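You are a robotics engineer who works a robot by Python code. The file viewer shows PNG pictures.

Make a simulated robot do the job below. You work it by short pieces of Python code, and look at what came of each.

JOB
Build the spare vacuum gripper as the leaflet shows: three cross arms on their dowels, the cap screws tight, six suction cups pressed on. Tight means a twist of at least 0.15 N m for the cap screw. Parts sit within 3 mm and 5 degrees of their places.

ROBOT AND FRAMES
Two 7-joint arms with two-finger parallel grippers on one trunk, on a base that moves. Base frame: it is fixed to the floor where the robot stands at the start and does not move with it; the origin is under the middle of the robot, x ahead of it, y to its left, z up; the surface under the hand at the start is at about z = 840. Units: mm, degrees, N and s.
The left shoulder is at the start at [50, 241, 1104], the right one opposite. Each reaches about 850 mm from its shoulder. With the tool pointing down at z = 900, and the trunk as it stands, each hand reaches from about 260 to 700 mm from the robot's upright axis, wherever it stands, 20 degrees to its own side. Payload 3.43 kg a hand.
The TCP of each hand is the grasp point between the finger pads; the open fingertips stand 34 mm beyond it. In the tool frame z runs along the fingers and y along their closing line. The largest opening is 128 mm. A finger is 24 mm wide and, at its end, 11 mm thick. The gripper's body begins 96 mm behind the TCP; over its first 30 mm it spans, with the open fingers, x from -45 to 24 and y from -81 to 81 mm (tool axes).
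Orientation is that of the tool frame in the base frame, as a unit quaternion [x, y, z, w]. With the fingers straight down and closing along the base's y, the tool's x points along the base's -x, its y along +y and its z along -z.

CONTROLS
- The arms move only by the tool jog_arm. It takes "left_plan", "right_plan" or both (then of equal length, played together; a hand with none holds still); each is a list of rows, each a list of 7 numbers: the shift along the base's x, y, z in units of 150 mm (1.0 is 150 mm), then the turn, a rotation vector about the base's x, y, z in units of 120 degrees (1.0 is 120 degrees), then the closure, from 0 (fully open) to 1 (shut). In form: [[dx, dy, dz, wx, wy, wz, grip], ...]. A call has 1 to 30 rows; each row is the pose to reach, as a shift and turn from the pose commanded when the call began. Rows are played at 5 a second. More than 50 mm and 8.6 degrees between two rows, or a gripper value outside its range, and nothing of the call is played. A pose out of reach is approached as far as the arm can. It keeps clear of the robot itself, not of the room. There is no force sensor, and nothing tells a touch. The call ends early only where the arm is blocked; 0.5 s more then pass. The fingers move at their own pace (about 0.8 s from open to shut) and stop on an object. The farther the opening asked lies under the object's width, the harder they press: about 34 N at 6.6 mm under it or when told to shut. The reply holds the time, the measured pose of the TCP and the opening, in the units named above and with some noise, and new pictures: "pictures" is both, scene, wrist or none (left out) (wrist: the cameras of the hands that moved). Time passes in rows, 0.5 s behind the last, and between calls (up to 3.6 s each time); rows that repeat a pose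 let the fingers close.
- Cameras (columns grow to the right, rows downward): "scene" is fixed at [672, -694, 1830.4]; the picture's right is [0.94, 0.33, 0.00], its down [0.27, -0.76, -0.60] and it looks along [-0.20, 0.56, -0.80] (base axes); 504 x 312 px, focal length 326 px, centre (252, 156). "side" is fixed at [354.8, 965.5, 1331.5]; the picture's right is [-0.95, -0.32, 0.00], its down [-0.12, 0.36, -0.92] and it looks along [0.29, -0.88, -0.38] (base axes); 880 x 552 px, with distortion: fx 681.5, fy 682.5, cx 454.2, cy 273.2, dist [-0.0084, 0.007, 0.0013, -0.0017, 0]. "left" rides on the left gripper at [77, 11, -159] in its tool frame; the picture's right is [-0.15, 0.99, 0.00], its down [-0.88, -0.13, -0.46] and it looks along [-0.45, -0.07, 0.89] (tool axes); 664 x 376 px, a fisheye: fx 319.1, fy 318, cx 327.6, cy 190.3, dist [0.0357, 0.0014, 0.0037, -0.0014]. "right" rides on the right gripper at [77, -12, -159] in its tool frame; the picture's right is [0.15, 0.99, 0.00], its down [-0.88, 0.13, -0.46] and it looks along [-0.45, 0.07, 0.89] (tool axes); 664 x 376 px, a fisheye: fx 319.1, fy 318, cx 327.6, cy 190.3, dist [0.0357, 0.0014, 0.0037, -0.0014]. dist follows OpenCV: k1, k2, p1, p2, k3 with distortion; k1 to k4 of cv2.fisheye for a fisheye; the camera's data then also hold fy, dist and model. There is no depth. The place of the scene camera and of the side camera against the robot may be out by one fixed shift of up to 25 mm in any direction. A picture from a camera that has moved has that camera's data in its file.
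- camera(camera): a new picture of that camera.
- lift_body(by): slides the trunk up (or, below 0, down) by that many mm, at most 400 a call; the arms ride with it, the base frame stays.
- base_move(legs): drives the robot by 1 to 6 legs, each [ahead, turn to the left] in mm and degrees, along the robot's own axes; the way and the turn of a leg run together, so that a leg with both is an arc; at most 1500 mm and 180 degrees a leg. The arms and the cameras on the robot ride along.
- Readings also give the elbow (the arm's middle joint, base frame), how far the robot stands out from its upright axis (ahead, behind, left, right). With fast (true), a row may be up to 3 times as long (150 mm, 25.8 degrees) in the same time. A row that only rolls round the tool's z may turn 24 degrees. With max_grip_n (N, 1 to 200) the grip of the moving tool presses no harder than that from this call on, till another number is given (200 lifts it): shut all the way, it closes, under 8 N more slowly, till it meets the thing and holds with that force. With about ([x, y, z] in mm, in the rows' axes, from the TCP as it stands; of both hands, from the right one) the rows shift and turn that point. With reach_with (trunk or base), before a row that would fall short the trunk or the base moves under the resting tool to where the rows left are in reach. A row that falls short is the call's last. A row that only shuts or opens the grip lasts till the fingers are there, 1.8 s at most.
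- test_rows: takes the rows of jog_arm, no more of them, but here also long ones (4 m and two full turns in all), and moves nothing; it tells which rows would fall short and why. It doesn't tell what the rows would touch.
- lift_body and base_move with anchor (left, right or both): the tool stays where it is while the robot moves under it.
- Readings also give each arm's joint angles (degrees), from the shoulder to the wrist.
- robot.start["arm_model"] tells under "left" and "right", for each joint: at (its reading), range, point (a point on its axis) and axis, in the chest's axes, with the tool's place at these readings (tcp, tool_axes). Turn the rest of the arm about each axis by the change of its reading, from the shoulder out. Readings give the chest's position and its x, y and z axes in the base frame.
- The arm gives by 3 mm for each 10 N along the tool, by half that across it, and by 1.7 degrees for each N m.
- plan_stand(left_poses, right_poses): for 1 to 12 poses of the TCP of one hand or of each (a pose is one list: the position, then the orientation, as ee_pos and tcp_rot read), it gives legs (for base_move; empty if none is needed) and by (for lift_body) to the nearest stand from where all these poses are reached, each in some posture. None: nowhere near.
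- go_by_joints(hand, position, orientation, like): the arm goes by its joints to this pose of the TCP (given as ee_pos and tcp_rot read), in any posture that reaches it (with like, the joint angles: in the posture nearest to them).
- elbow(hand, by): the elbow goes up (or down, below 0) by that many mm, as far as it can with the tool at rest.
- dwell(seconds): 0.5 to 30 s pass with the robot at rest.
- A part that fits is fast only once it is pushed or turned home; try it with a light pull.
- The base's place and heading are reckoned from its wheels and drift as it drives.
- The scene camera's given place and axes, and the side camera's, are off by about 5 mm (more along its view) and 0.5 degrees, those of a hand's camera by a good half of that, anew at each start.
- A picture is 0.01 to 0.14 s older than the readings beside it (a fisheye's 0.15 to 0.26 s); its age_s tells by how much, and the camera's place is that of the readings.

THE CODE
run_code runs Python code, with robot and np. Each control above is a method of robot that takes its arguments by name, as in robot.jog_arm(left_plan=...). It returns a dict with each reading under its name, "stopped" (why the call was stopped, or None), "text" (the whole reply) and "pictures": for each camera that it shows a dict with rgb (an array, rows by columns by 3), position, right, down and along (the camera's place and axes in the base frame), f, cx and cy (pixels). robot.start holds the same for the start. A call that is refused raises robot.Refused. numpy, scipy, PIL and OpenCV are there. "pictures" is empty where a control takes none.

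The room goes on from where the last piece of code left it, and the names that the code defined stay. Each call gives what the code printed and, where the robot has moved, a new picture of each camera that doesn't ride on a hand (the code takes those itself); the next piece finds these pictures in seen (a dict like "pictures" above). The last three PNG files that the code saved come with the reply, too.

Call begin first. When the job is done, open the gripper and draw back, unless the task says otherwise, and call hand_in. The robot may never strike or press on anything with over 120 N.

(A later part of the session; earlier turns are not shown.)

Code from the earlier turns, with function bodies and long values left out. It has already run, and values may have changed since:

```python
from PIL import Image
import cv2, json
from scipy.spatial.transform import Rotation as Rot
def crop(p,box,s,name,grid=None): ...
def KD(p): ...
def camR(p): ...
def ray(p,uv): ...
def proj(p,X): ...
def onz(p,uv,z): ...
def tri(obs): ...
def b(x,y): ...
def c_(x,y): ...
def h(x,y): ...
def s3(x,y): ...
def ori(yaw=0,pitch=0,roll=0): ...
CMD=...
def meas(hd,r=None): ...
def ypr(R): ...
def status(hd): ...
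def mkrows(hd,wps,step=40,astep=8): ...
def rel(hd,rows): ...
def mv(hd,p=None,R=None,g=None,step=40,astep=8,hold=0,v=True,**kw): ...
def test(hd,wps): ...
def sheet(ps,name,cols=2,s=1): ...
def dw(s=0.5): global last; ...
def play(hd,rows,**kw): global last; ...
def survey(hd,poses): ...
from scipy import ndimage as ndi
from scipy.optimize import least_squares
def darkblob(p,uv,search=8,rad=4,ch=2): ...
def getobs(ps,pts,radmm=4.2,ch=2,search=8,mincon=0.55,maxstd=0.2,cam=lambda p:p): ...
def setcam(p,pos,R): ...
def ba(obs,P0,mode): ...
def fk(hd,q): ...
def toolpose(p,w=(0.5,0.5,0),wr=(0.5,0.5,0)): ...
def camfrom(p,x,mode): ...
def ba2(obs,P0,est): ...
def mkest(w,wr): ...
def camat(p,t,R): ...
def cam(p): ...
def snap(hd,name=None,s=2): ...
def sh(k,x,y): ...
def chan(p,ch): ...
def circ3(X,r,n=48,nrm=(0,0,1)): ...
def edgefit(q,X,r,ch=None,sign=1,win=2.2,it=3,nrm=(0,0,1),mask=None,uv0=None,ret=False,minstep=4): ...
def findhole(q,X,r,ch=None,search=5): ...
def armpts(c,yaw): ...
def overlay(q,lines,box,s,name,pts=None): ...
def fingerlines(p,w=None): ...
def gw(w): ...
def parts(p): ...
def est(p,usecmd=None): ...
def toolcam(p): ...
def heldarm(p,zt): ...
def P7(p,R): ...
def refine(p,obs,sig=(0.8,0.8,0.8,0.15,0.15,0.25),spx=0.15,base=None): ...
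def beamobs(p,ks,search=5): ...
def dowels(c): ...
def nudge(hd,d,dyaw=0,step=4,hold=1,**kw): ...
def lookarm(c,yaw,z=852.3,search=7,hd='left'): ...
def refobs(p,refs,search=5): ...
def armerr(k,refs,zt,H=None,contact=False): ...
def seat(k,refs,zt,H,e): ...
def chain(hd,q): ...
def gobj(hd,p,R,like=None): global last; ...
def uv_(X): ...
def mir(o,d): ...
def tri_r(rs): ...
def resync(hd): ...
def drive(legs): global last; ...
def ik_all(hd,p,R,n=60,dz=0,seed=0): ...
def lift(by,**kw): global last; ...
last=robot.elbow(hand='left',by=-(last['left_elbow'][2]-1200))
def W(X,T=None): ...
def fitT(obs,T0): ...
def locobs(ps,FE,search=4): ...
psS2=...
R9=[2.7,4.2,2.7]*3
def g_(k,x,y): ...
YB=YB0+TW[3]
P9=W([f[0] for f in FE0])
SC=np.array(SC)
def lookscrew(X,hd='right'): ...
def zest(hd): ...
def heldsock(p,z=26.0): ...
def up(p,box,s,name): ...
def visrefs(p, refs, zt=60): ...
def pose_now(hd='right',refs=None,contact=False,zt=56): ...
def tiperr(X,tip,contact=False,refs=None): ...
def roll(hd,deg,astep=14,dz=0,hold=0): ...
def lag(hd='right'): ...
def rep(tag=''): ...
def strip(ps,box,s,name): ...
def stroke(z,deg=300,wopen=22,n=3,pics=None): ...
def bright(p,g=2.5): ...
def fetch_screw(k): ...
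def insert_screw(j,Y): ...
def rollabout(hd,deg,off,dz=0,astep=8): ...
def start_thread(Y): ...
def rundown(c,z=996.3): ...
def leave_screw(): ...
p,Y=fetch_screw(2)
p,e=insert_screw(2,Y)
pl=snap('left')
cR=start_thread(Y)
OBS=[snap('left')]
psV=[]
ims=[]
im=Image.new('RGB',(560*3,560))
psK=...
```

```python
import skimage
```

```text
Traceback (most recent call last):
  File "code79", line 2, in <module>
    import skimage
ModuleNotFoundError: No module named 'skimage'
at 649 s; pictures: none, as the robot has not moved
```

```python
def contour(p,score,thr,near,up=4):
    a=cv2.resize(score.astype(np.float32),None,fx=up,fy=up,interpolation=cv2.INTER_CUBIC)
    cs,_=cv2.findContours((a>thr).astype(np.uint8),cv2.RETR_EXTERNAL,cv2.CHAIN_APPROX_NONE)
    cs=[(c[:,0,:]+.5)/up-.5 for c in cs if len(c)>60]
    c=min(cs,key=lambda c:np.linalg.norm(c.mean(0)-near)); return c
def redscore(p):
    a=p['rgb'].astype(float); return a[...,0]-(a[...,1]+a[...,2])/2
def handle_sdf(P,x):
    c=x[:3];u=ori(x[3],0).apply([-1,0,0]); u=np.array([u[0],u[1],x[7]]);u/=np.linalg.norm(u)
    d=P-c;a=d@u;r=np.linalg.norm(d-a[...,None]*u,axis=-1)
    q1=np.abs(a)-(x[4]-x[6]);q2=r-(x[5]-x[6])
    return np.hypot(np.maximum(q1,0),np.maximum(q2,0))+np.minimum(np.maximum(q1,q2),0)-x[6]
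K0=np.array([455,-532.2,960.])
rays=[]
for p_ in [psK[1],psK[2],psK[3],psS2[4],psS2[6]]:
    q=cam(p_);s_=redscore(p_);c=contour(p_,s_,np.percentile(s_[s_>60],50)/2,proj(q,K0)[0])[::12]
    rays.append((q['position'],ray(q,c)))
def fk_(x):
    out=[]
    for o,d in rays:
        t0=np.linalg.norm(x[:3]-o); ts=t0+np.linspace(-45,45,181)
        out.append(handle_sdf(o+d[:,None,:]*ts[None,:,None],x).min(1))
    return np.concatenate(out)
s=least_squares(fk_,np.r_[K0,-10.9,37,8,4,0],loss='soft_l1',f_scale=0.3,diff_step=None,x_scale=[1,1,1,1,1,1,1,.02]);print(s.x,fk_(s.x).std());KH=s.x.copy()
HH=SC.copy();HH[:,2]=877
for k in range(3):
    o=[]
    for p_ in psK:
        e=findhole(cam(p_),HH[k],4.2,None,5)
        if e: o.append((cam(p_),e[0]))
    X,r=tri(o);print(k,len(o),X,np.std(r));HH[k]=X
crop(bright(psK[0],1.5),(270,170,345,260),10,'a.png',10)
```

```text
[ 454.69 -533.26  959.71  -11.03   37.36    8.51    6.22   -0.  ] 0.7931400308079133
0 3 [ 481.5  -395.5   876.78] 0.06871842709362767
1 4 [ 472.74 -439.64  876.32] 0.2287875652215391
2 4 [ 464.24 -483.82  876.36] 0.19364916731037088
at 649 s; pictures: a.png
```

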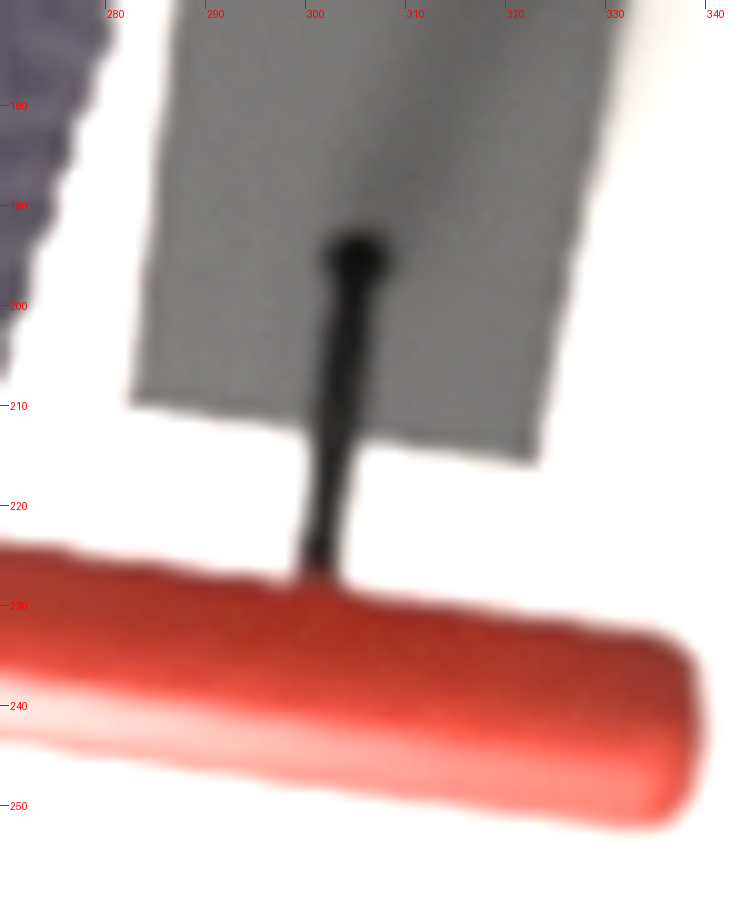

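```python
print(onz(cam(psK[0]),(305.2,195.5),876.4))
HREF=[(np.r_[X[:2],876.4],4.2,None) for X in HH]
YK=-191.0
mv('right',(454.7,-533.2,1025),ori(YK),g=gw(32),v=False)
mv('right',(454.7,-533.2,980),ori(YK),step=12,hold=1);dw(0.6)
def handle_in_tool(p,z=20.):
    q=toolcam(p);s_=redscore(p);c=contour(p,s_,np.percentile(s_[s_>40],50)/2,proj(q,[0,0,z])[0])
    uvx=proj(q,[[16,0,z],[-14,0,z]]); return c
p,t,R=pose_now('right',HREF,zt=30);print(t,R.inv().apply(KH[:3]-t))
overlay(camat(p,t,R),fingerlines(p)+[circ3(KH[:3]+ori(KH[3]).apply([s*31,0,0]),8.2,24,ori(KH[3]).apply([1,0,0])) for s in(-1,1)],(160,60,400,260),5,'a.png',[X for X,_,_ in HREF]+[KH[:3]])
```

```text
[[ 454.96 -532.91  876.4 ]]
right t 651.7 pos [ 454.8 -531.3  979.9] ypr [169.22  -0.     0.  ] err [ 0.1  1.9 -0.1] [-0.   -0.    0.22] w 31.7 q [99.4, 73.0, -99.2, 79.5, -87.3, 90.4, 17.1] stop None
  refine [-0.12 -0.07 -0.22 -0.04  0.01 -0.09] res px [ 0.01 -0.06  0.02  0.07 -0.03 -0.01]
[ 454.28 -532.69  979.76] [ 0.52  0.48 20.05]
at 652 s; pictures: scene, side, a.png
```

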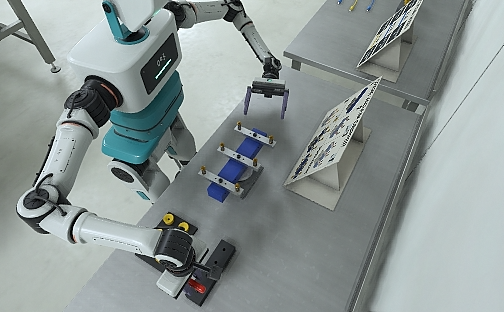

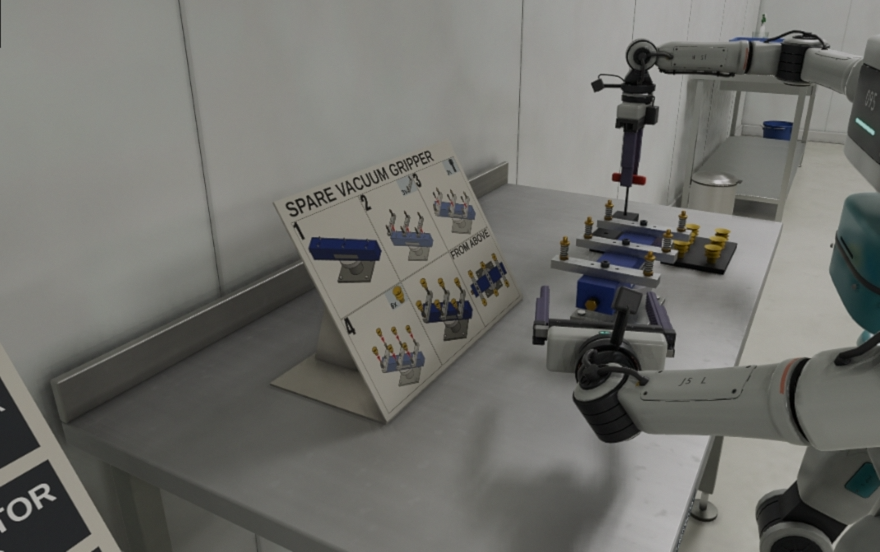

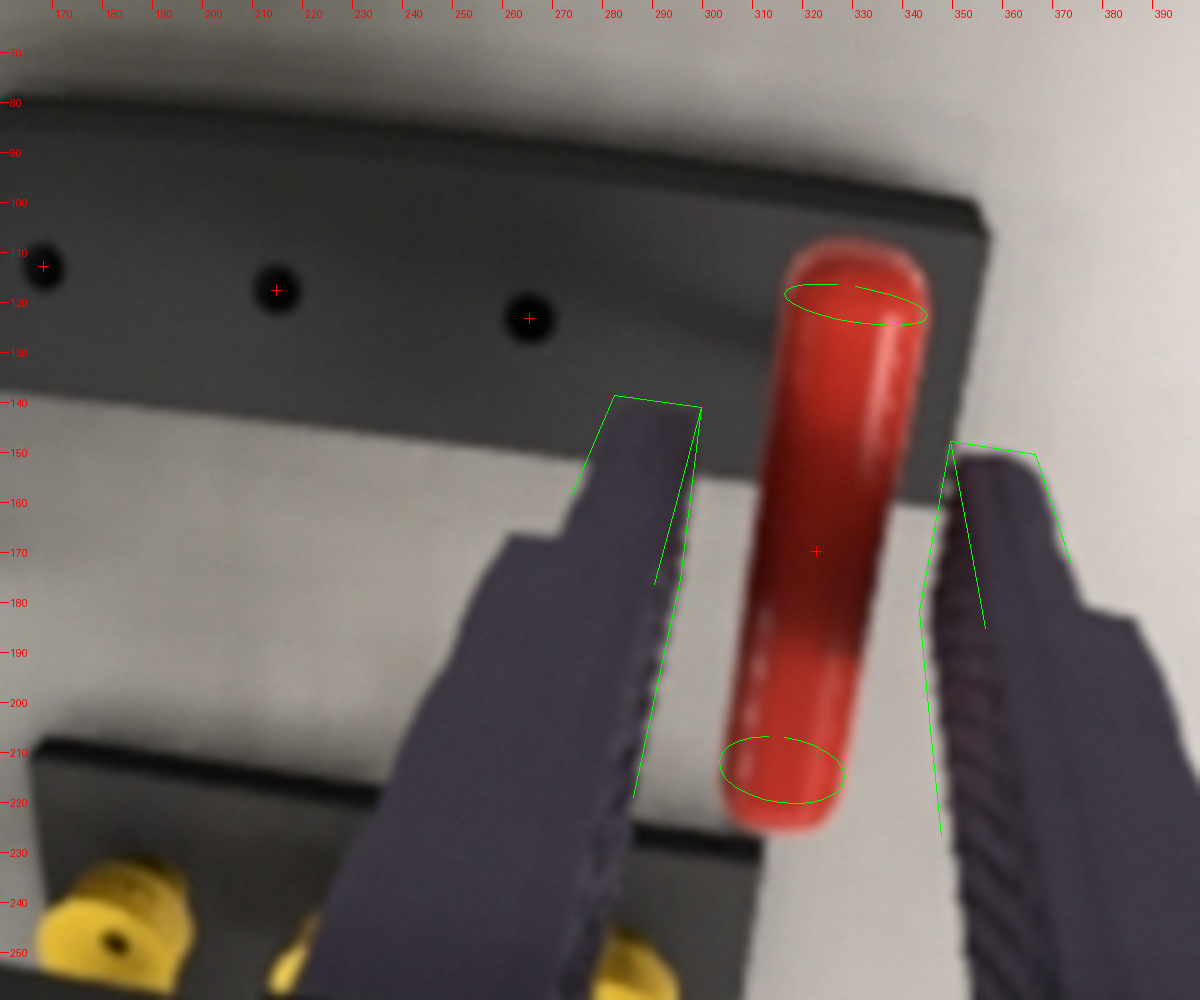

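```python
mv('right',g=1.0,hold=3);dw(0.5)
pK,tK,RK=pose_now('right',HREF,contact=True,zt=30);print(tK,ypr(RK));CMDK=(CMD['right'][0].copy(),CMD['right'][1])
mv('right',CMD['right'][0]+[0,0,45],step=5,v=False)
mv('right',CMD['right'][0]+[0,0,45],step=15,hold=1);dw(0.6)
p=snap('right');pl=snap('left');ps_=snap('side')
strip([pK,p],(280,90,370,240),6,'a.png')
crop(ps_,(590,110,680,230),8,'b.png',10)
```

```text
right t 653.7 pos [ 454.8 -531.1  980.2] ypr [169.22  -0.     0.  ] err [0.1 2.1 0.2] [-0.   -0.    0.22] w 15.0 q [99.5, 73.1, -99.2, 79.5, -87.2, 90.3, 17.1] stop None
  refine [-0.29 -0.18 -0.31 -0.05  0.03 -0.06] res px [ 0.01 -0.01  0.05 -0.02 -0.05  0.03]
[ 454.31 -532.61  979.94] [169.09  -0.03  -0.01]
right t 657.5 pos [ 452.4 -533.5 1070.6] ypr [169.22  -0.     0.  ] err [-2.3 -0.3  0.6] [-0.   -0.    0.22] w 15.0 q [107.5, 70.6, -93.6, 75.9, -87.5, 104.0, 16.2] stop None
at 658 s; pictures: scene, side, a.png, b.png
```

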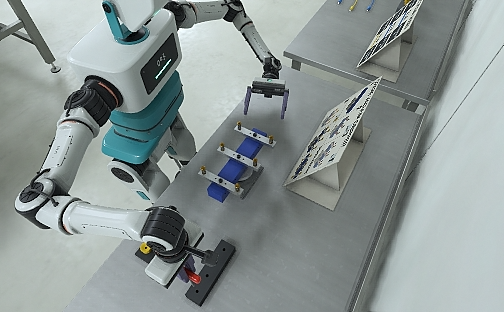

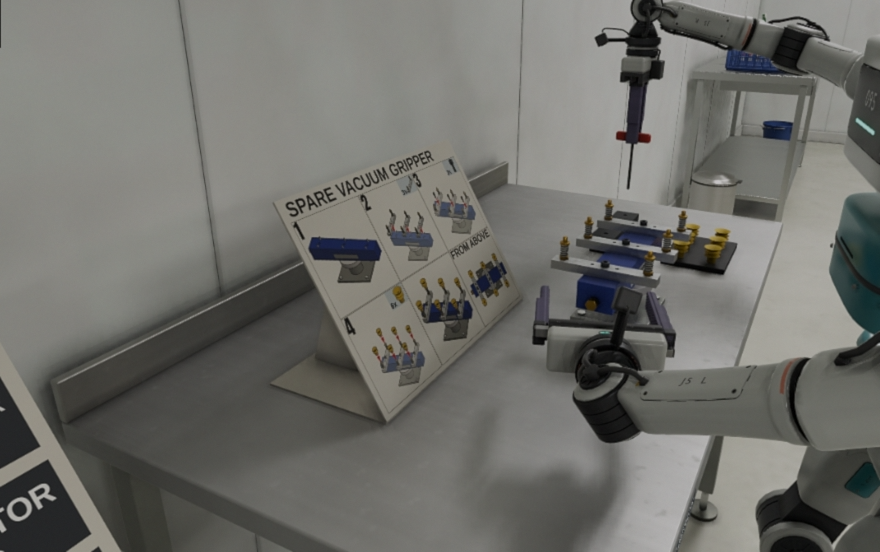

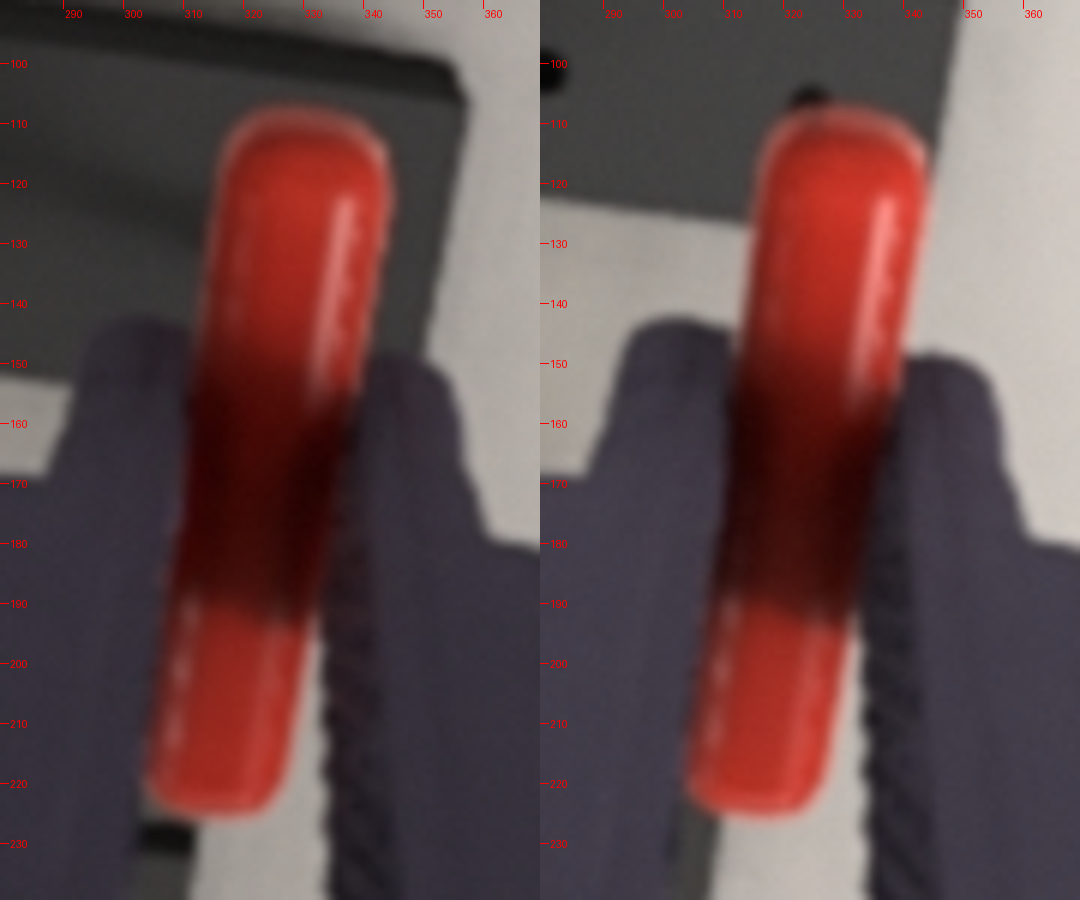

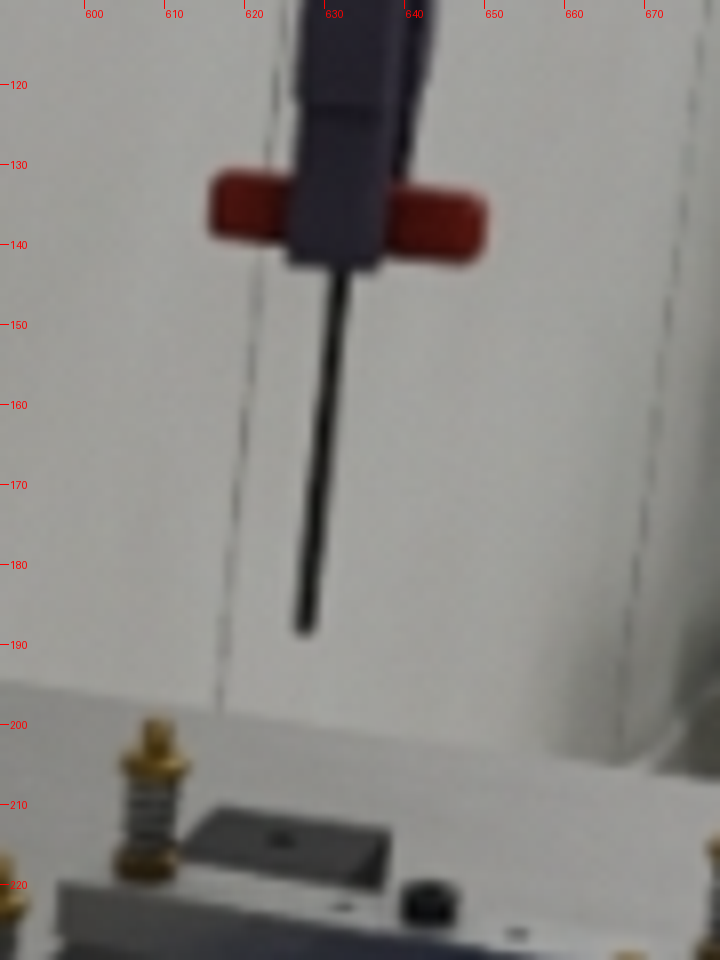

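```python
XL=P9[1]+[0,0,8]
assert mv('right',(450,-400,1150),ori(-150),v=False)
assert mv('right',(430,-200,1160),ori(-100),v=False)
assert mv('right',(XL[0],XL[1],1160),ori(-40),v=False)
assert mv('right',(XL[0],XL[1],1118),ori(YB),step=15,hold=1);dw(0.6)
KO=[]
for i,dy in enumerate((0,-90,-90,-85)):
    if dy: assert roll('right',dy,hold=1);dw(0.6)
    p,t,R=pose_now('right',zt=34);pl=snap('left');KO.append((p,t,R,pl));print(t,ypr(R))
strip([k[3] for k in KO],(315,40,360,120),10,'a.png')
sheet([k[0] for k in KO],'b.png',2,1.2)
```

```text
right t 664.9 pos [ 444.8   -1.9 1118.4] ypr [-11.02  -0.1   -0.13] err [-1.42 -0.53  0.4 ] [-0.1   0.12 -0.14] w 15.0 q [108.9, 7.8, -86.4, 78.2, -72.6, 99.7, -96.5] stop None
  ref not found [464.91  -4.78 960.13]
  refine [-0.61 -0.49 -0.02  0.09  0.03  0.  ] res px [ 0.05  0.08 -0.15 -0.23 -0.06  0.05  0.07 -0.04  0.09  0.12]
[ 444.41   -2.13 1118.07] [-10.99  -0.13  -0.02]
  refine [-0.89 -0.25 -0.91 -0.02  0.1   0.1 ] res px [ 0.26  0.1  -0.29 -0.1 ]
[ 444.03   -1.61 1116.92] [-100.54    0.1    -0.03]
  ref not found [427.5    2.15 960.13]
  refine [-0.73 -0.01  0.82  0.06  0.03 -0.01] res px [-0.07 -0.08  0.04  0.19  0.1   0.09 -0.24 -0.02  0.16 -0.16]
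[ 444.92   -1.   1118.34] [169.37   0.22  -0.11]
  ref not found [427.5    2.15 960.13]
  refine [-0.07 -0.25  0.87 -0.05  0.01 -0.03] res px [-0.05  0.07  0.05 -0.07]
[ 444.99   -1.43 1118.55] [84.02  0.05 -0.03]
at 673 s; pictures: scene, side, a.png, b.png
```

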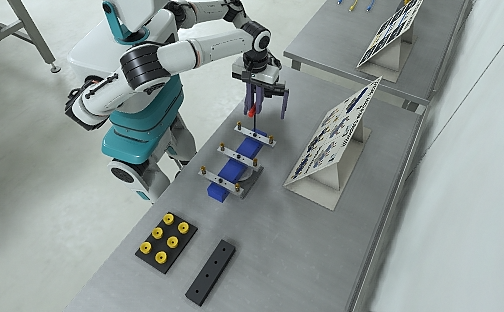

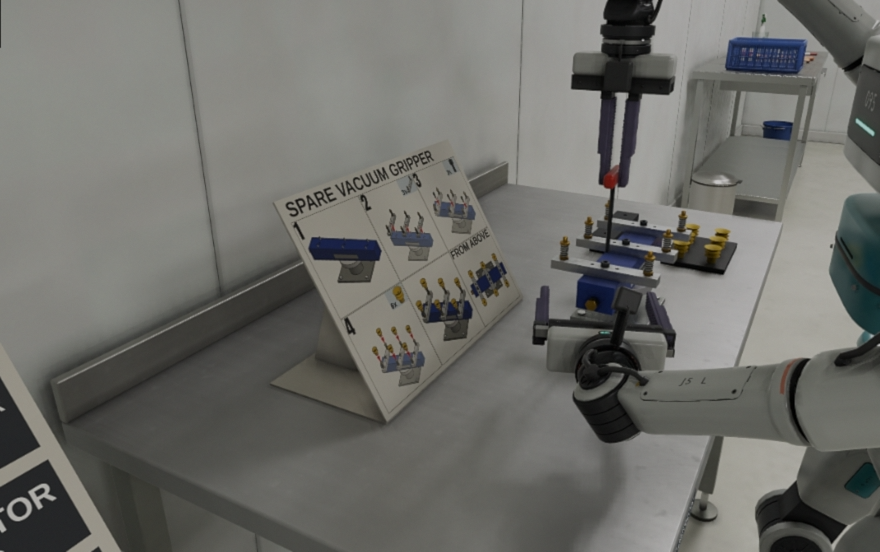

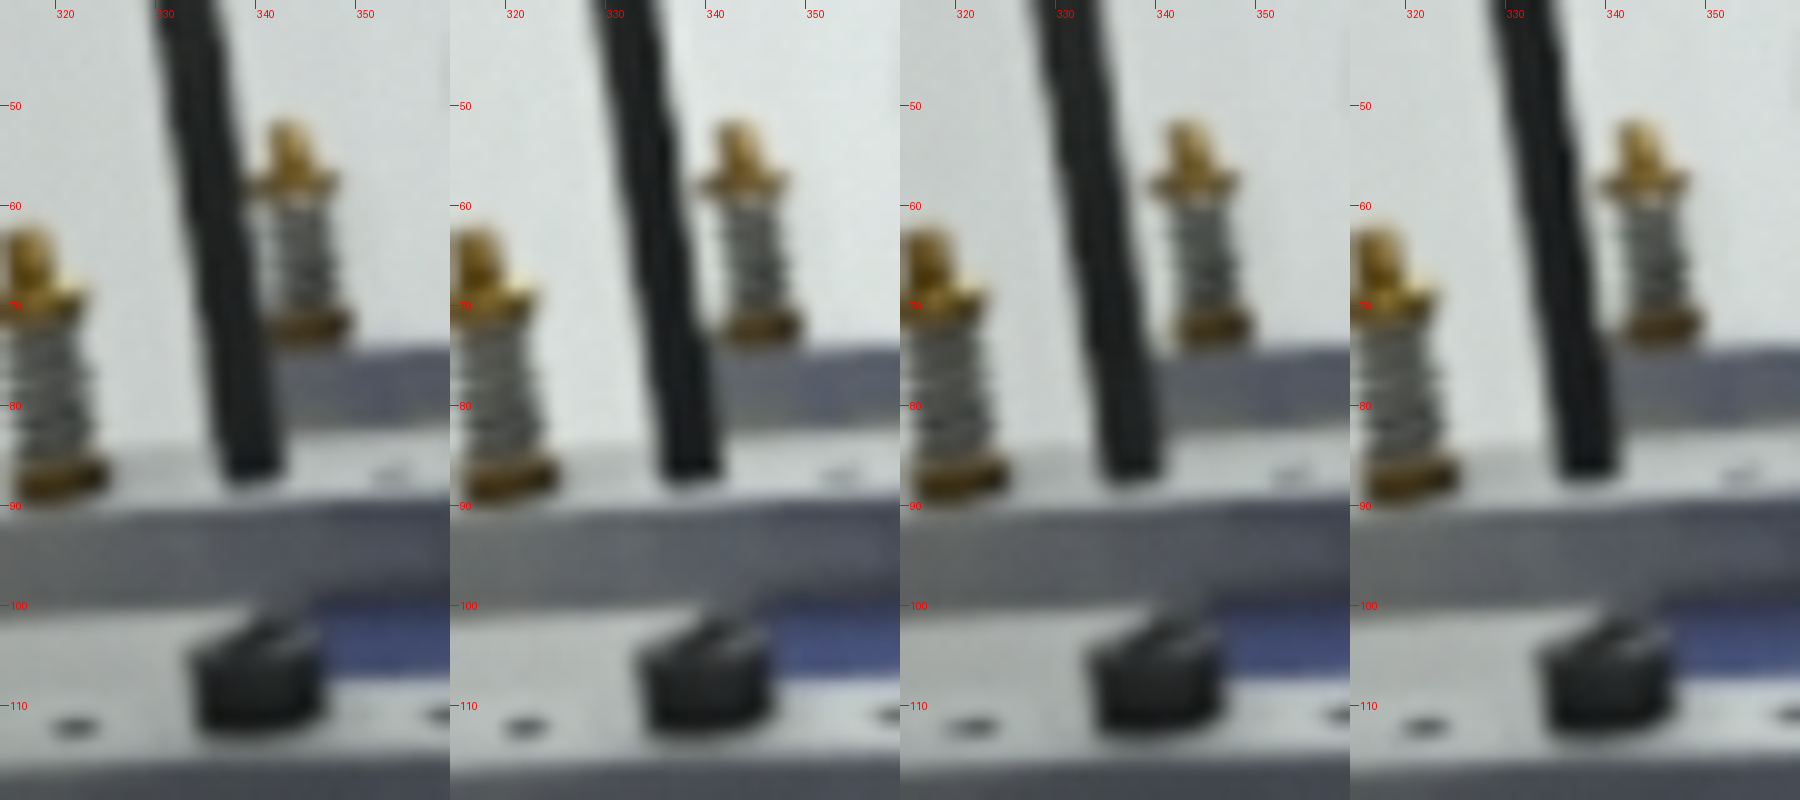

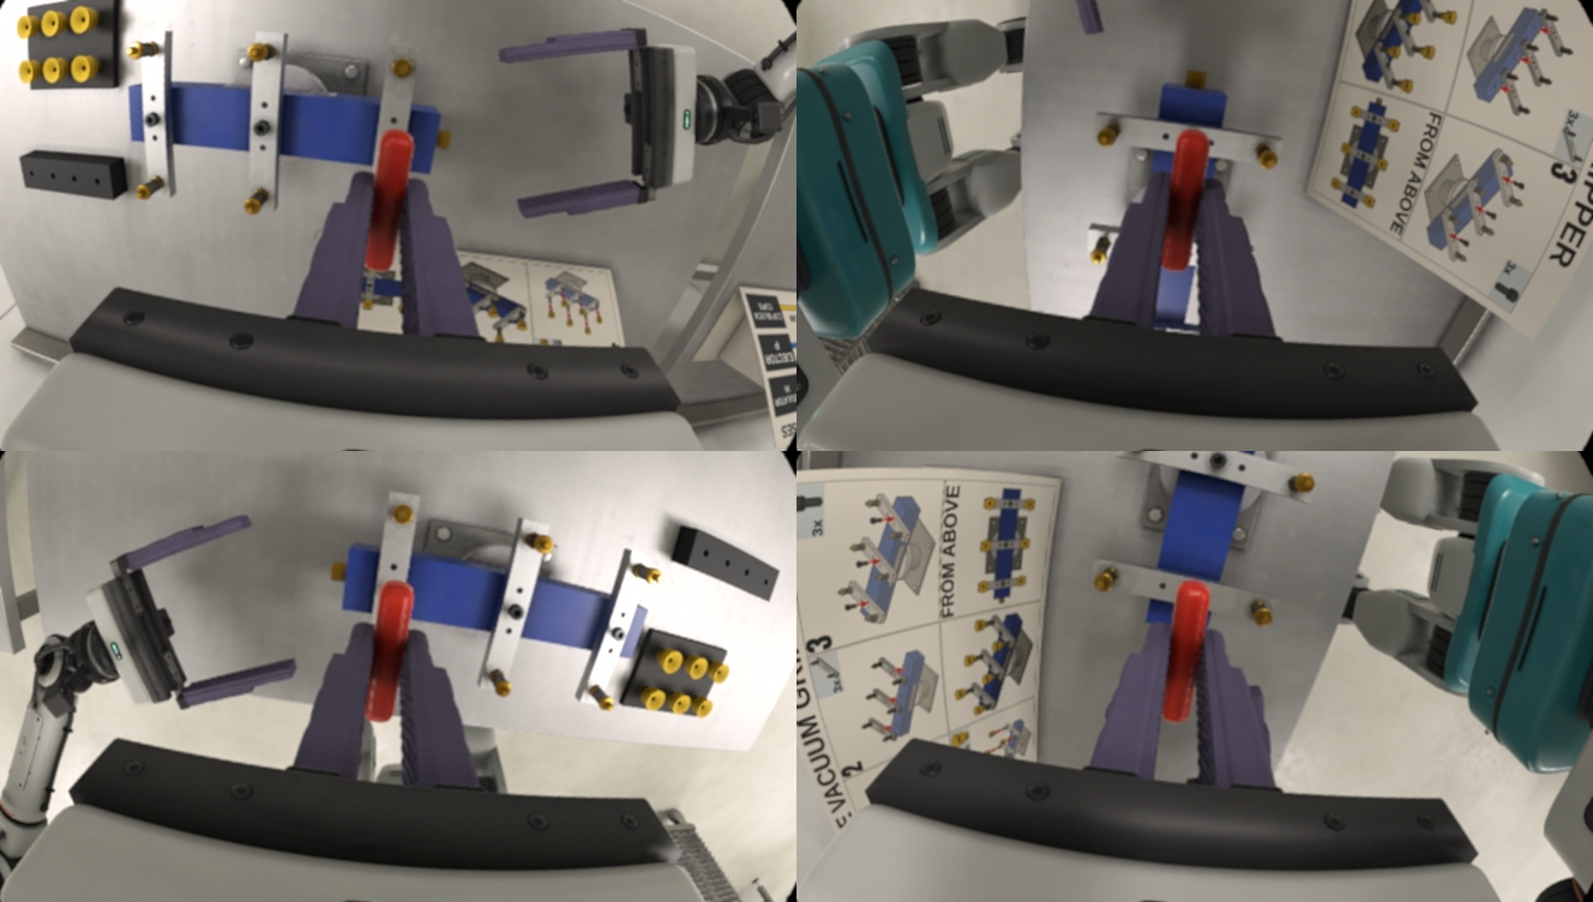

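```python
def obscam(pl):
    q=cam(pl); o=[]
    for k,uv in OBSREF: 
        b_=darkblob(pl,uv,2,2,None)
        if b_ and b_[2]>0.2: o.append((P9[k],b_[0]))
    t,R=est(pl)
    def mk(x): return camat(pl,t+x[:3],Rot.from_rotvec(x[3:],degrees=True)*R)
    s=least_squares(lambda x:np.concatenate([(proj(mk(x),X)[0]-uv)/.2 for X,uv in o]+[x/[2,2,2,.3,.3,.3]]),np.zeros(6))
    print(s.x,len(o),s.fun[:-6]*.2); return mk(s.x)
OBSREF=[(2,(321.7,112.2)),(0,(360.2,111)),(5,(353.5,87)),(3,(383.7,85.5))]
QO=obscam(KO[0][3]);print(proj(QO,[XL,P9[1],P9[4]+[0,0,8],P9[7]+[0,0,8]]))
def shaft_tip(pl,guess,rows=(-9,-2)):
    a=pl['rgb'].astype(float).mean(2);u,v=guess;cs=[]
    for y in range(int(v)+rows[0],int(v)+rows[1]):
        x0=int(u+(y-v)*0.11)-8;row=a[y,x0:x0+17];xs=np.arange(0,16,.05);r=ndi.map_coordinates(row,[xs],order=3,mode='nearest');k=np.argmin(ndi.gaussian_filter1d(r,20));lo=r[k]
        i=k
        while i>0 and r[i]<(lo+r[max(0,k-110)])/2:i-=1
        j=k
        while j<len(r)-1 and r[j]<(lo+r[min(len(r)-1,k+110)])/2:j+=1
        cs.append((y,x0+(xs[i]+xs[j])/2))
    cs=np.array(cs);uc=np.median(cs[:,1]-0.11*(cs[:,0]-v))
    ys=np.arange(v-4,v+4,.05);col=ndi.map_coordinates(a,[ys,uc+0.11*(ys-v)],order=3);vv=ys[np.argmax(np.gradient(col))]
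    return np.array([uc+0.11*(vv-v),vv])
tp=[shaft_tip(k[3],(338,87.5)) for k in KO];print(np.array(tp))
s=least_squares(lambda x:np.concatenate([proj(QO,k[1]+k[2].apply(x[:3])+[x[3],0,0])[0]-uv for k,uv in zip(KO,tp)]),[0,0,136,0]);print(s.x,s.fun)
KT=s.x[:3].copy()
```

```text
[ 0.37 -0.9   3.52 -0.2  -0.04  0.01] 1 [-0.01 -0.03]
[[339.66 106.62]
 [340.76 114.75]
 [368.13  82.85]
 [384.62  68.89]]
[[339.56  87.7 ]
 [338.73  87.65]
 [337.86  87.65]
 [338.39  87.5 ]]
[  0.47   0.35 131.75   0.38] [-0.16 -0.3   0.11  1.09  0.15 -0.28 -0.1  -0.52]
at 673 s; pictures: none, as the robot has not moved
```

```python
def spot(pl,uv,rx=4,ry=2):
    a=pl['rgb'].astype(float).mean(2);u,v=int(round(uv[0])),int(round(uv[1]));w=a[v-ry:v+ry+1,u-rx:u+rx+1]
    bg=(w[:,:1]+w[:,-1:])/2;d=np.clip(bg-w-8,0,None);Y_,X_=np.mgrid[v-ry:v+ry+1,u-rx:u+rx+1];return np.array([(d*X_).sum(),(d*Y_).sum()])/d.sum()
def obscam(pl):
    o=[(P9[k],spot(pl,uv)) for k,uv in OBSREF];print([np.round(x[1],2) for x in o])
    t,R=est(pl)
    def mk(x): return camat(pl,t+x[:3],Rot.from_rotvec(x[3:],degrees=True)*R)
    s=least_squares(lambda x:np.concatenate([(proj(mk(x),X)[0]-uv)/.2 for X,uv in o]+[x/[2,2,2,.3,.3,.3]]),np.zeros(6))
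    print(s.x,len(o),s.fun[:-6]*.2); return mk(s.x)
QO=obscam(KO[0][3]);print(proj(QO,[XL,P9[1],P9[4]+[0,0,8],P9[7]+[0,0,8]]))
s=least_squares(lambda x:np.concatenate([proj(QO,k[1]+k[2].apply(x[:3])+[x[3],0,0])[0]-uv for k,uv in zip(KO,tp)]),[0,0,136,0]);print(s.x,s.fun)
KT=s.x[:3].copy()
```

```text
[array([322.11, 112.29]), array([359.95, 111.03]), array([353.81,  87.2 ]), array([383.63,  85.37])]
[ 0.42  0.92  1.62  0.12 -0.15 -0.02] 4 [-0.19  0.08  0.15 -0.14  0.12 -0.18 -0.08  0.24]
[[339.48 103.43]
 [340.6  111.55]
 [367.83  80.03]
 [384.27  66.28]]
[  0.47   0.35 134.72   0.57] [-0.16 -0.3   0.11  1.08  0.16 -0.27 -0.11 -0.51]
at 673 s; pictures: none, as the robot has not moved
```

```python
assert roll('right',265,astep=20,hold=1);dw(0.5)
BIAS=np.array([0.4,0,0])
def handle_angle(p):
    q=toolcam(p);s_=redscore(p);out=[]
    for xx in(27,-24):
        P=np.array([[xx,y,20.] for y in np.arange(-13,13.01,.1)]);uv=proj(q,P);v=ndi.map_coordinates(s_,[uv[:,1],uv[:,0]],order=1);w=np.clip((v/np.percentile(v,80)-.3)/.3,0,1)
        out.append((w*P[:,1]).sum()/w.sum())
    return np.degrees(np.arctan2(out[0]-out[1],51))
def keyerr(X,contact=False,obs=True):
    p,t,R=pose_now('right',None,contact,zt=34); tip=t+R.apply(KT)+BIAS; e=tip-X; s_='  key err %s hand-angle %.2f'%(e,handle_angle(p))
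    pl=None
    if obs:
        pl=snap('left')
        if not contact and e[2]>1.5:
            g=proj(QO,tip)[0];uv=shaft_tip(pl,g);s_+=' observer px diff %s'%(uv-g)
    print(s_);return p,pl,e
p,pl,e=keyerr(XL)
nudge('right',[-e[0]*.9,-e[1]*.9,-(e[2]-4)],step=4);p,pl,e=keyerr(XL)
for i in range(3):
    if np.hypot(e[0],e[1])<0.45: break
    nudge('right',[-e[0]*.6,-e[1]*.6,0]);p,pl,e=keyerr(XL)
crop(pl,(315,70,365,120),14,'a.png',10)
```

```text
ref not found [464.91  -4.78 960.13]
  refine [-0.2  -0.29  0.5   0.02  0.01  0.02] res px [ 0.12  0.21 -0.09 -0.25 -0.15 -0.2   0.07  0.07  0.05  0.18]
  key err [-1.57  0.46 15.2 ] hand-angle -0.47 observer px diff [0.28 0.25]
  refine [-0.14 -0.29  0.5   0.06 -0.03  0.04] res px [ 0.14  0.06 -0.1  -0.09 -0.18 -0.06  0.12  0.05  0.02  0.05]
  key err [-0.61  0.27  4.62] hand-angle -0.51 observer px diff [0.07 0.7 ]
  refine [-0.13 -0.31  0.21  0.06 -0.02 -0.03] res px [ 0.08  0.   -0.09 -0.04 -0.1   0.04  0.08  0.03  0.03 -0.03]
  key err [0.51 0.36 4.26] hand-angle -0.48 observer px diff [0.17 0.55]
  refine [-0.21 -0.01  0.15  0.07  0.01  0.03] res px [ 0.09  0.02 -0.07 -0.04 -0.1  -0.02  0.05  0.06  0.04 -0.02]
  key err [0.53 0.31 4.24] hand-angle -0.50 observer px diff [0.06 0.45]
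  refine [-0.41 -0.12  0.48  0.05  0.    0.02] res px [ 0.12  0.06 -0.1  -0.1  -0.15 -0.07  0.09 -0.03  0.04  0.13]
  key err [-0.39  0.02  4.24] hand-angle -0.54 observer px diff [0.09 0.4 ]
at 682 s; pictures: scene, side, a.png
```

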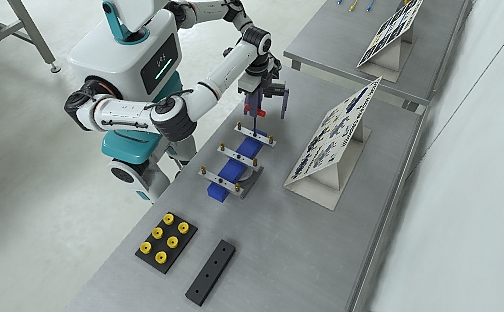

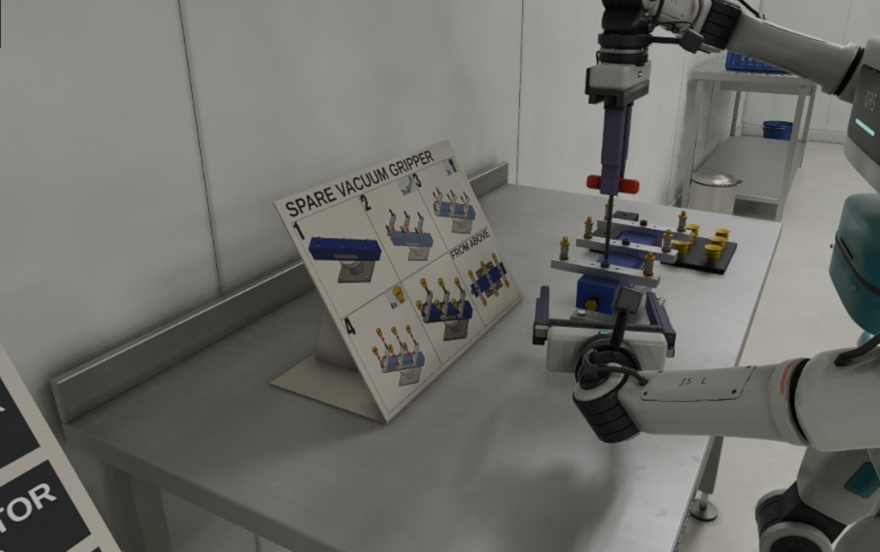

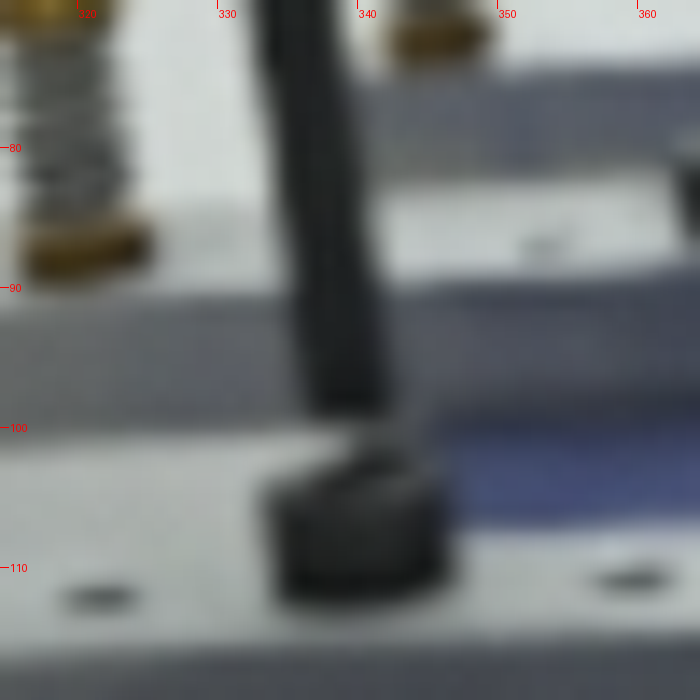

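```python
KS=[]
for dz in(-3,-2,-2):
    nudge('right',[0.1,0,dz],step=2);p,pl,e=keyerr(XL,True);KS.append(pl);print('   cmd tip z',CMD['right'][0][2]-KT[2]-XL[2],zest('right'))
strip(KS,(320,80,360,120),12,'a.png')
```

```text
refine [ 0.07 -0.37  0.57  0.09 -0.01 -0.01] res px [ 0.13  0.14 -0.21 -0.16 -0.09 -0.08  0.06 -0.01  0.11  0.12]
  key err [-0.58  0.3   1.39] hand-angle -0.49
   cmd tip z 0.9485622093116035 [1103.53 1103.4  1103.8 ]
  refine [-0.06 -0.06  0.32  0.05  0.01 -0.  ] res px [ 0.06  0.09 -0.1  -0.13 -0.03 -0.04  0.   -0.01  0.07  0.09]
  key err [-0.09  0.27 -0.57] hand-angle -0.47
   cmd tip z -1.0514377906883965 [1102.17 1102.3  1101.8 ]
  refine [-0.27 -0.8   0.63  0.08  0.02 -0.04] res px [ 0.15  0.09 -0.25 -0.08 -0.09 -0.07  0.07 -0.02  0.11  0.08]
  key err [ 0.08  0.18 -0.51] hand-angle -0.46
   cmd tip z -3.0514377906883965 [1101.84 1100.9  1099.8 ]
at 686 s; pictures: scene, side, a.png
```

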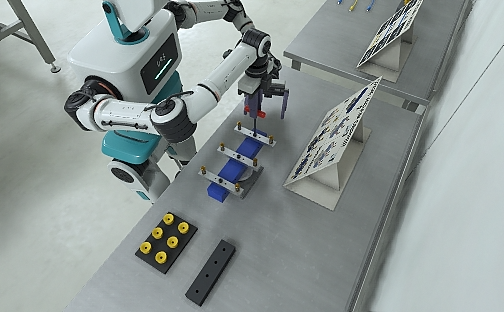

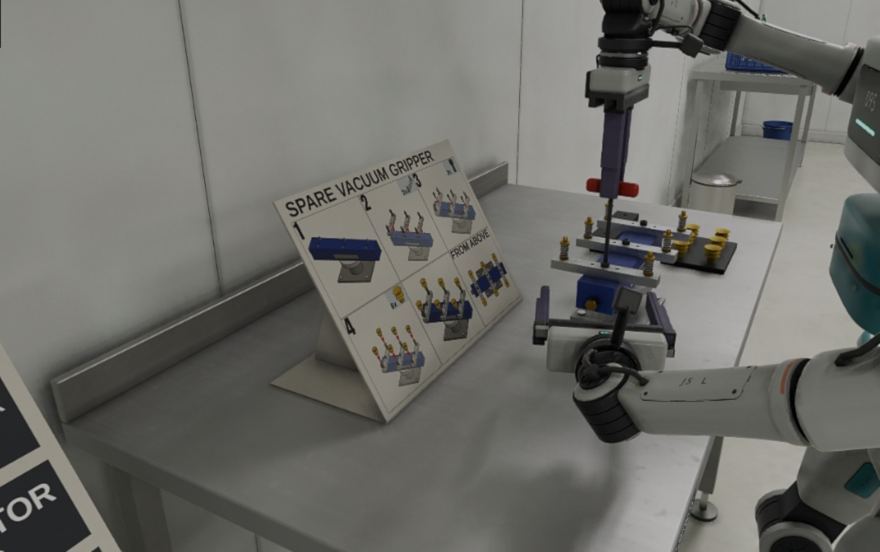

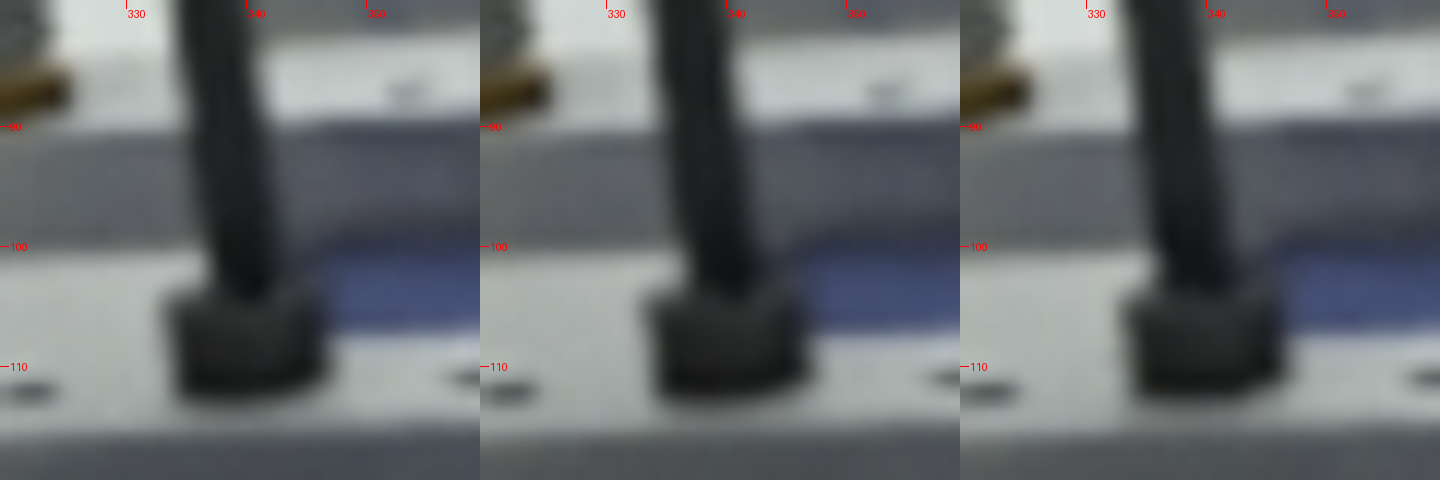

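```python
import io,contextlib
def quiet(f,*a,**k):
    with contextlib.redirect_stdout(io.StringIO()): return f(*a,**k)
def kstate(X):
    p,t,R=quiet(pose_now,'right',None,True,34); e=t+R.apply(KT)+BIAS-X; ha=handle_angle(p)
    vl=(R*CMD['right'][1].inv()).as_rotvec(degrees=True)[2]
    print('  yaw %.1f'%ypr(CMD['right'][1])[0],'err',e,'cmdz %.1f'%(CMD['right'][0][2]-KT[2]-X[2]),'hand-angle %.2f'%ha,'lag',lag(),'%.2f'%vl,'w',last['right_gripper_width'])
    return e,ha,vl,p
def kturn(deg):
    assert rollabout('right',deg,KT,astep=4);dw(0.5)
def ksearch(X,n=14,st=-5):
    e0,ha0,_,_=kstate(X)
    for i in range(n):
        kturn(st);e,ha,vl,p=kstate(X)
        if e[2]<e0[2]-1.2: print('dropped');return True
        if abs(ha-ha0)>1.5: print('torque');return False
    return False
ksearch(XL)
pl=snap('left');crop(pl,(320,80,360,120),12,'a.png',10)
```

```text
yaw -10.9 err [ 0.07  0.21 -0.51] cmdz -3.1 hand-angle -0.47 lag [0.26 0.21] 0.21 w 15.0
  yaw -15.9 err [ 0.09  0.17 -0.76] cmdz -3.1 hand-angle -0.53 lag [0.09 0.14] 0.09 w 15.0
  yaw -20.9 err [ 0.09  0.03 -0.69] cmdz -3.1 hand-angle -0.55 lag [0.02 0.03] 0.05 w 15.0
  yaw -25.9 err [ 0.22 -0.22 -1.11] cmdz -3.1 hand-angle -0.52 lag [0.28 0.22] 0.29 w 15.0
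  yaw -30.9 err [ 0.34 -0.02 -0.83] cmdz -3.1 hand-angle -0.53 lag [0.21 0.25] 0.15 w 15.0
  yaw -35.9 err [ 0.32 -0.03 -0.64] cmdz -3.1 hand-angle -0.40 lag [0.13 0.13] 0.10 w 15.0
  yaw -40.9 err [ 0.15  0.02 -0.75] cmdz -3.1 hand-angle -0.35 lag [0.06 0.02] 0.12 w 15.0
  yaw -45.9 err [ 0.37 -0.2  -1.42] cmdz -3.1 hand-angle -0.31 lag [0.17 0.08] 0.10 w 15.0
  yaw -50.9 err [ 0.33 -0.14 -2.87] cmdz -3.1 hand-angle -0.33 lag [-0.22 -0.05] -0.08 w 15.0
dropped
at 696 s; pictures: scene, side, a.png
```

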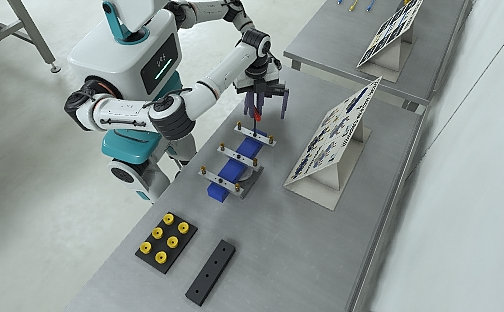

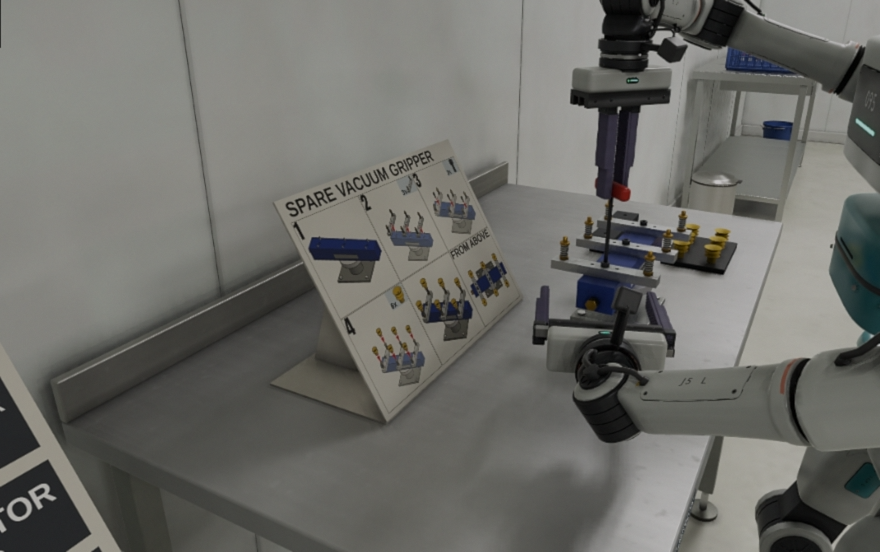

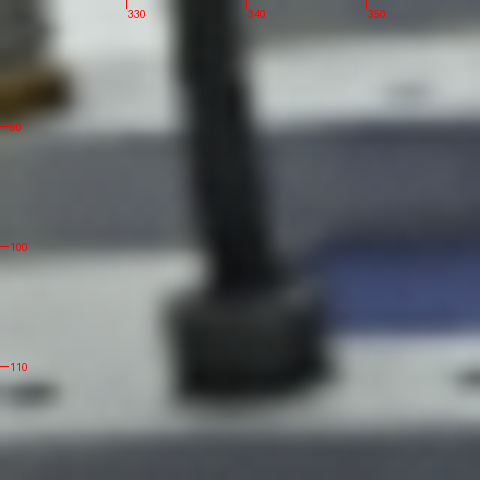

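```python
def kbottom(X):
    e,ha,vl,p=kstate(X)
    for i in range(4):
        nudge('right',[0,0,-1.5],step=2);e,ha,vl,p=kstate(X)
        if e[2]-(CMD['right'][0][2]-KT[2]-X[2])>1.4: break
    return ha
def ktighten(X,ha0,n=20,st=-3,lim=0.8):
    for i in range(n):
        kturn(st);e,ha,vl,p=kstate(X)
        if np.mean(np.r_[lag(),vl])>lim or abs(ha-ha0)>4 or last['right_gripper_width']>16.2: print('resists');return True
    return False
ha0=kbottom(XL)
ktighten(XL,ha0,12)
```

```text
yaw -50.9 err [ 0.36 -0.19 -2.9 ] cmdz -3.1 hand-angle -0.29 lag [-0.22 -0.05] -0.09 w 15.0
  yaw -50.9 err [ 0.31 -0.18 -4.24] cmdz -4.6 hand-angle -0.27 lag [-0.06 -0.05] -0.08 w 15.0
  yaw -50.9 err [ 0.18 -0.   -4.29] cmdz -6.1 hand-angle -0.33 lag [-0.01 -0.05] -0.03 w 15.0
  yaw -53.9 err [ 0.18 -0.08 -4.35] cmdz -6.1 hand-angle -0.32 lag [-0.13 -0.23] -0.08 w 15.0
  yaw -56.9 err [ 0.14 -0.5  -4.7 ] cmdz -6.1 hand-angle -0.41 lag [0.37 0.42] 0.46 w 15.0
  yaw -59.9 err [ 0.17  0.06 -4.31] cmdz -6.1 hand-angle -0.46 lag [0.33 0.13] 0.40 w 15.0
  yaw -62.9 err [ 0.42 -0.06 -4.39] cmdz -6.1 hand-angle -0.41 lag [0.38 0.36] 0.29 w 15.0
  yaw -65.9 err [ 0.17 -0.16 -4.7 ] cmdz -6.1 hand-angle -0.47 lag [0.34 0.37] 0.48 w 15.0
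  yaw -68.9 err [ 0.4   0.01 -4.57] cmdz -6.1 hand-angle -0.42 lag [0.24 0.32] 0.35 w 15.0
  yaw -71.9 err [ 0.24 -0.08 -4.62] cmdz -6.1 hand-angle -0.47 lag [0.45 0.27] 0.51 w 15.0
  yaw -74.9 err [ 0.38  0.04 -4.24] cmdz -6.1 hand-angle -0.51 lag [ 0.06 -0.01] 0.08 w 15.0
  yaw -77.9 err [ 0.35 -0.17 -3.86] cmdz -6.1 hand-angle -0.55 lag [0.21 0.31] 0.25 w 15.0
  yaw -80.9 err [ 0.19 -0.15 -4.63] cmdz -6.1 hand-angle -0.56 lag [0.41 0.37] 0.42 w 15.0
  yaw -83.9 err [ 0.41 -0.36 -4.79] cmdz -6.1 hand-angle -0.47 lag [0.35 0.36] 0.37 w 15.0
  yaw -86.9 err [ 0.27 -0.28 -4.61] cmdz -6.1 hand-angle -0.55 lag [0.34 0.28] 0.34 w 15.0
at 710 s; pictures: scene, side
```

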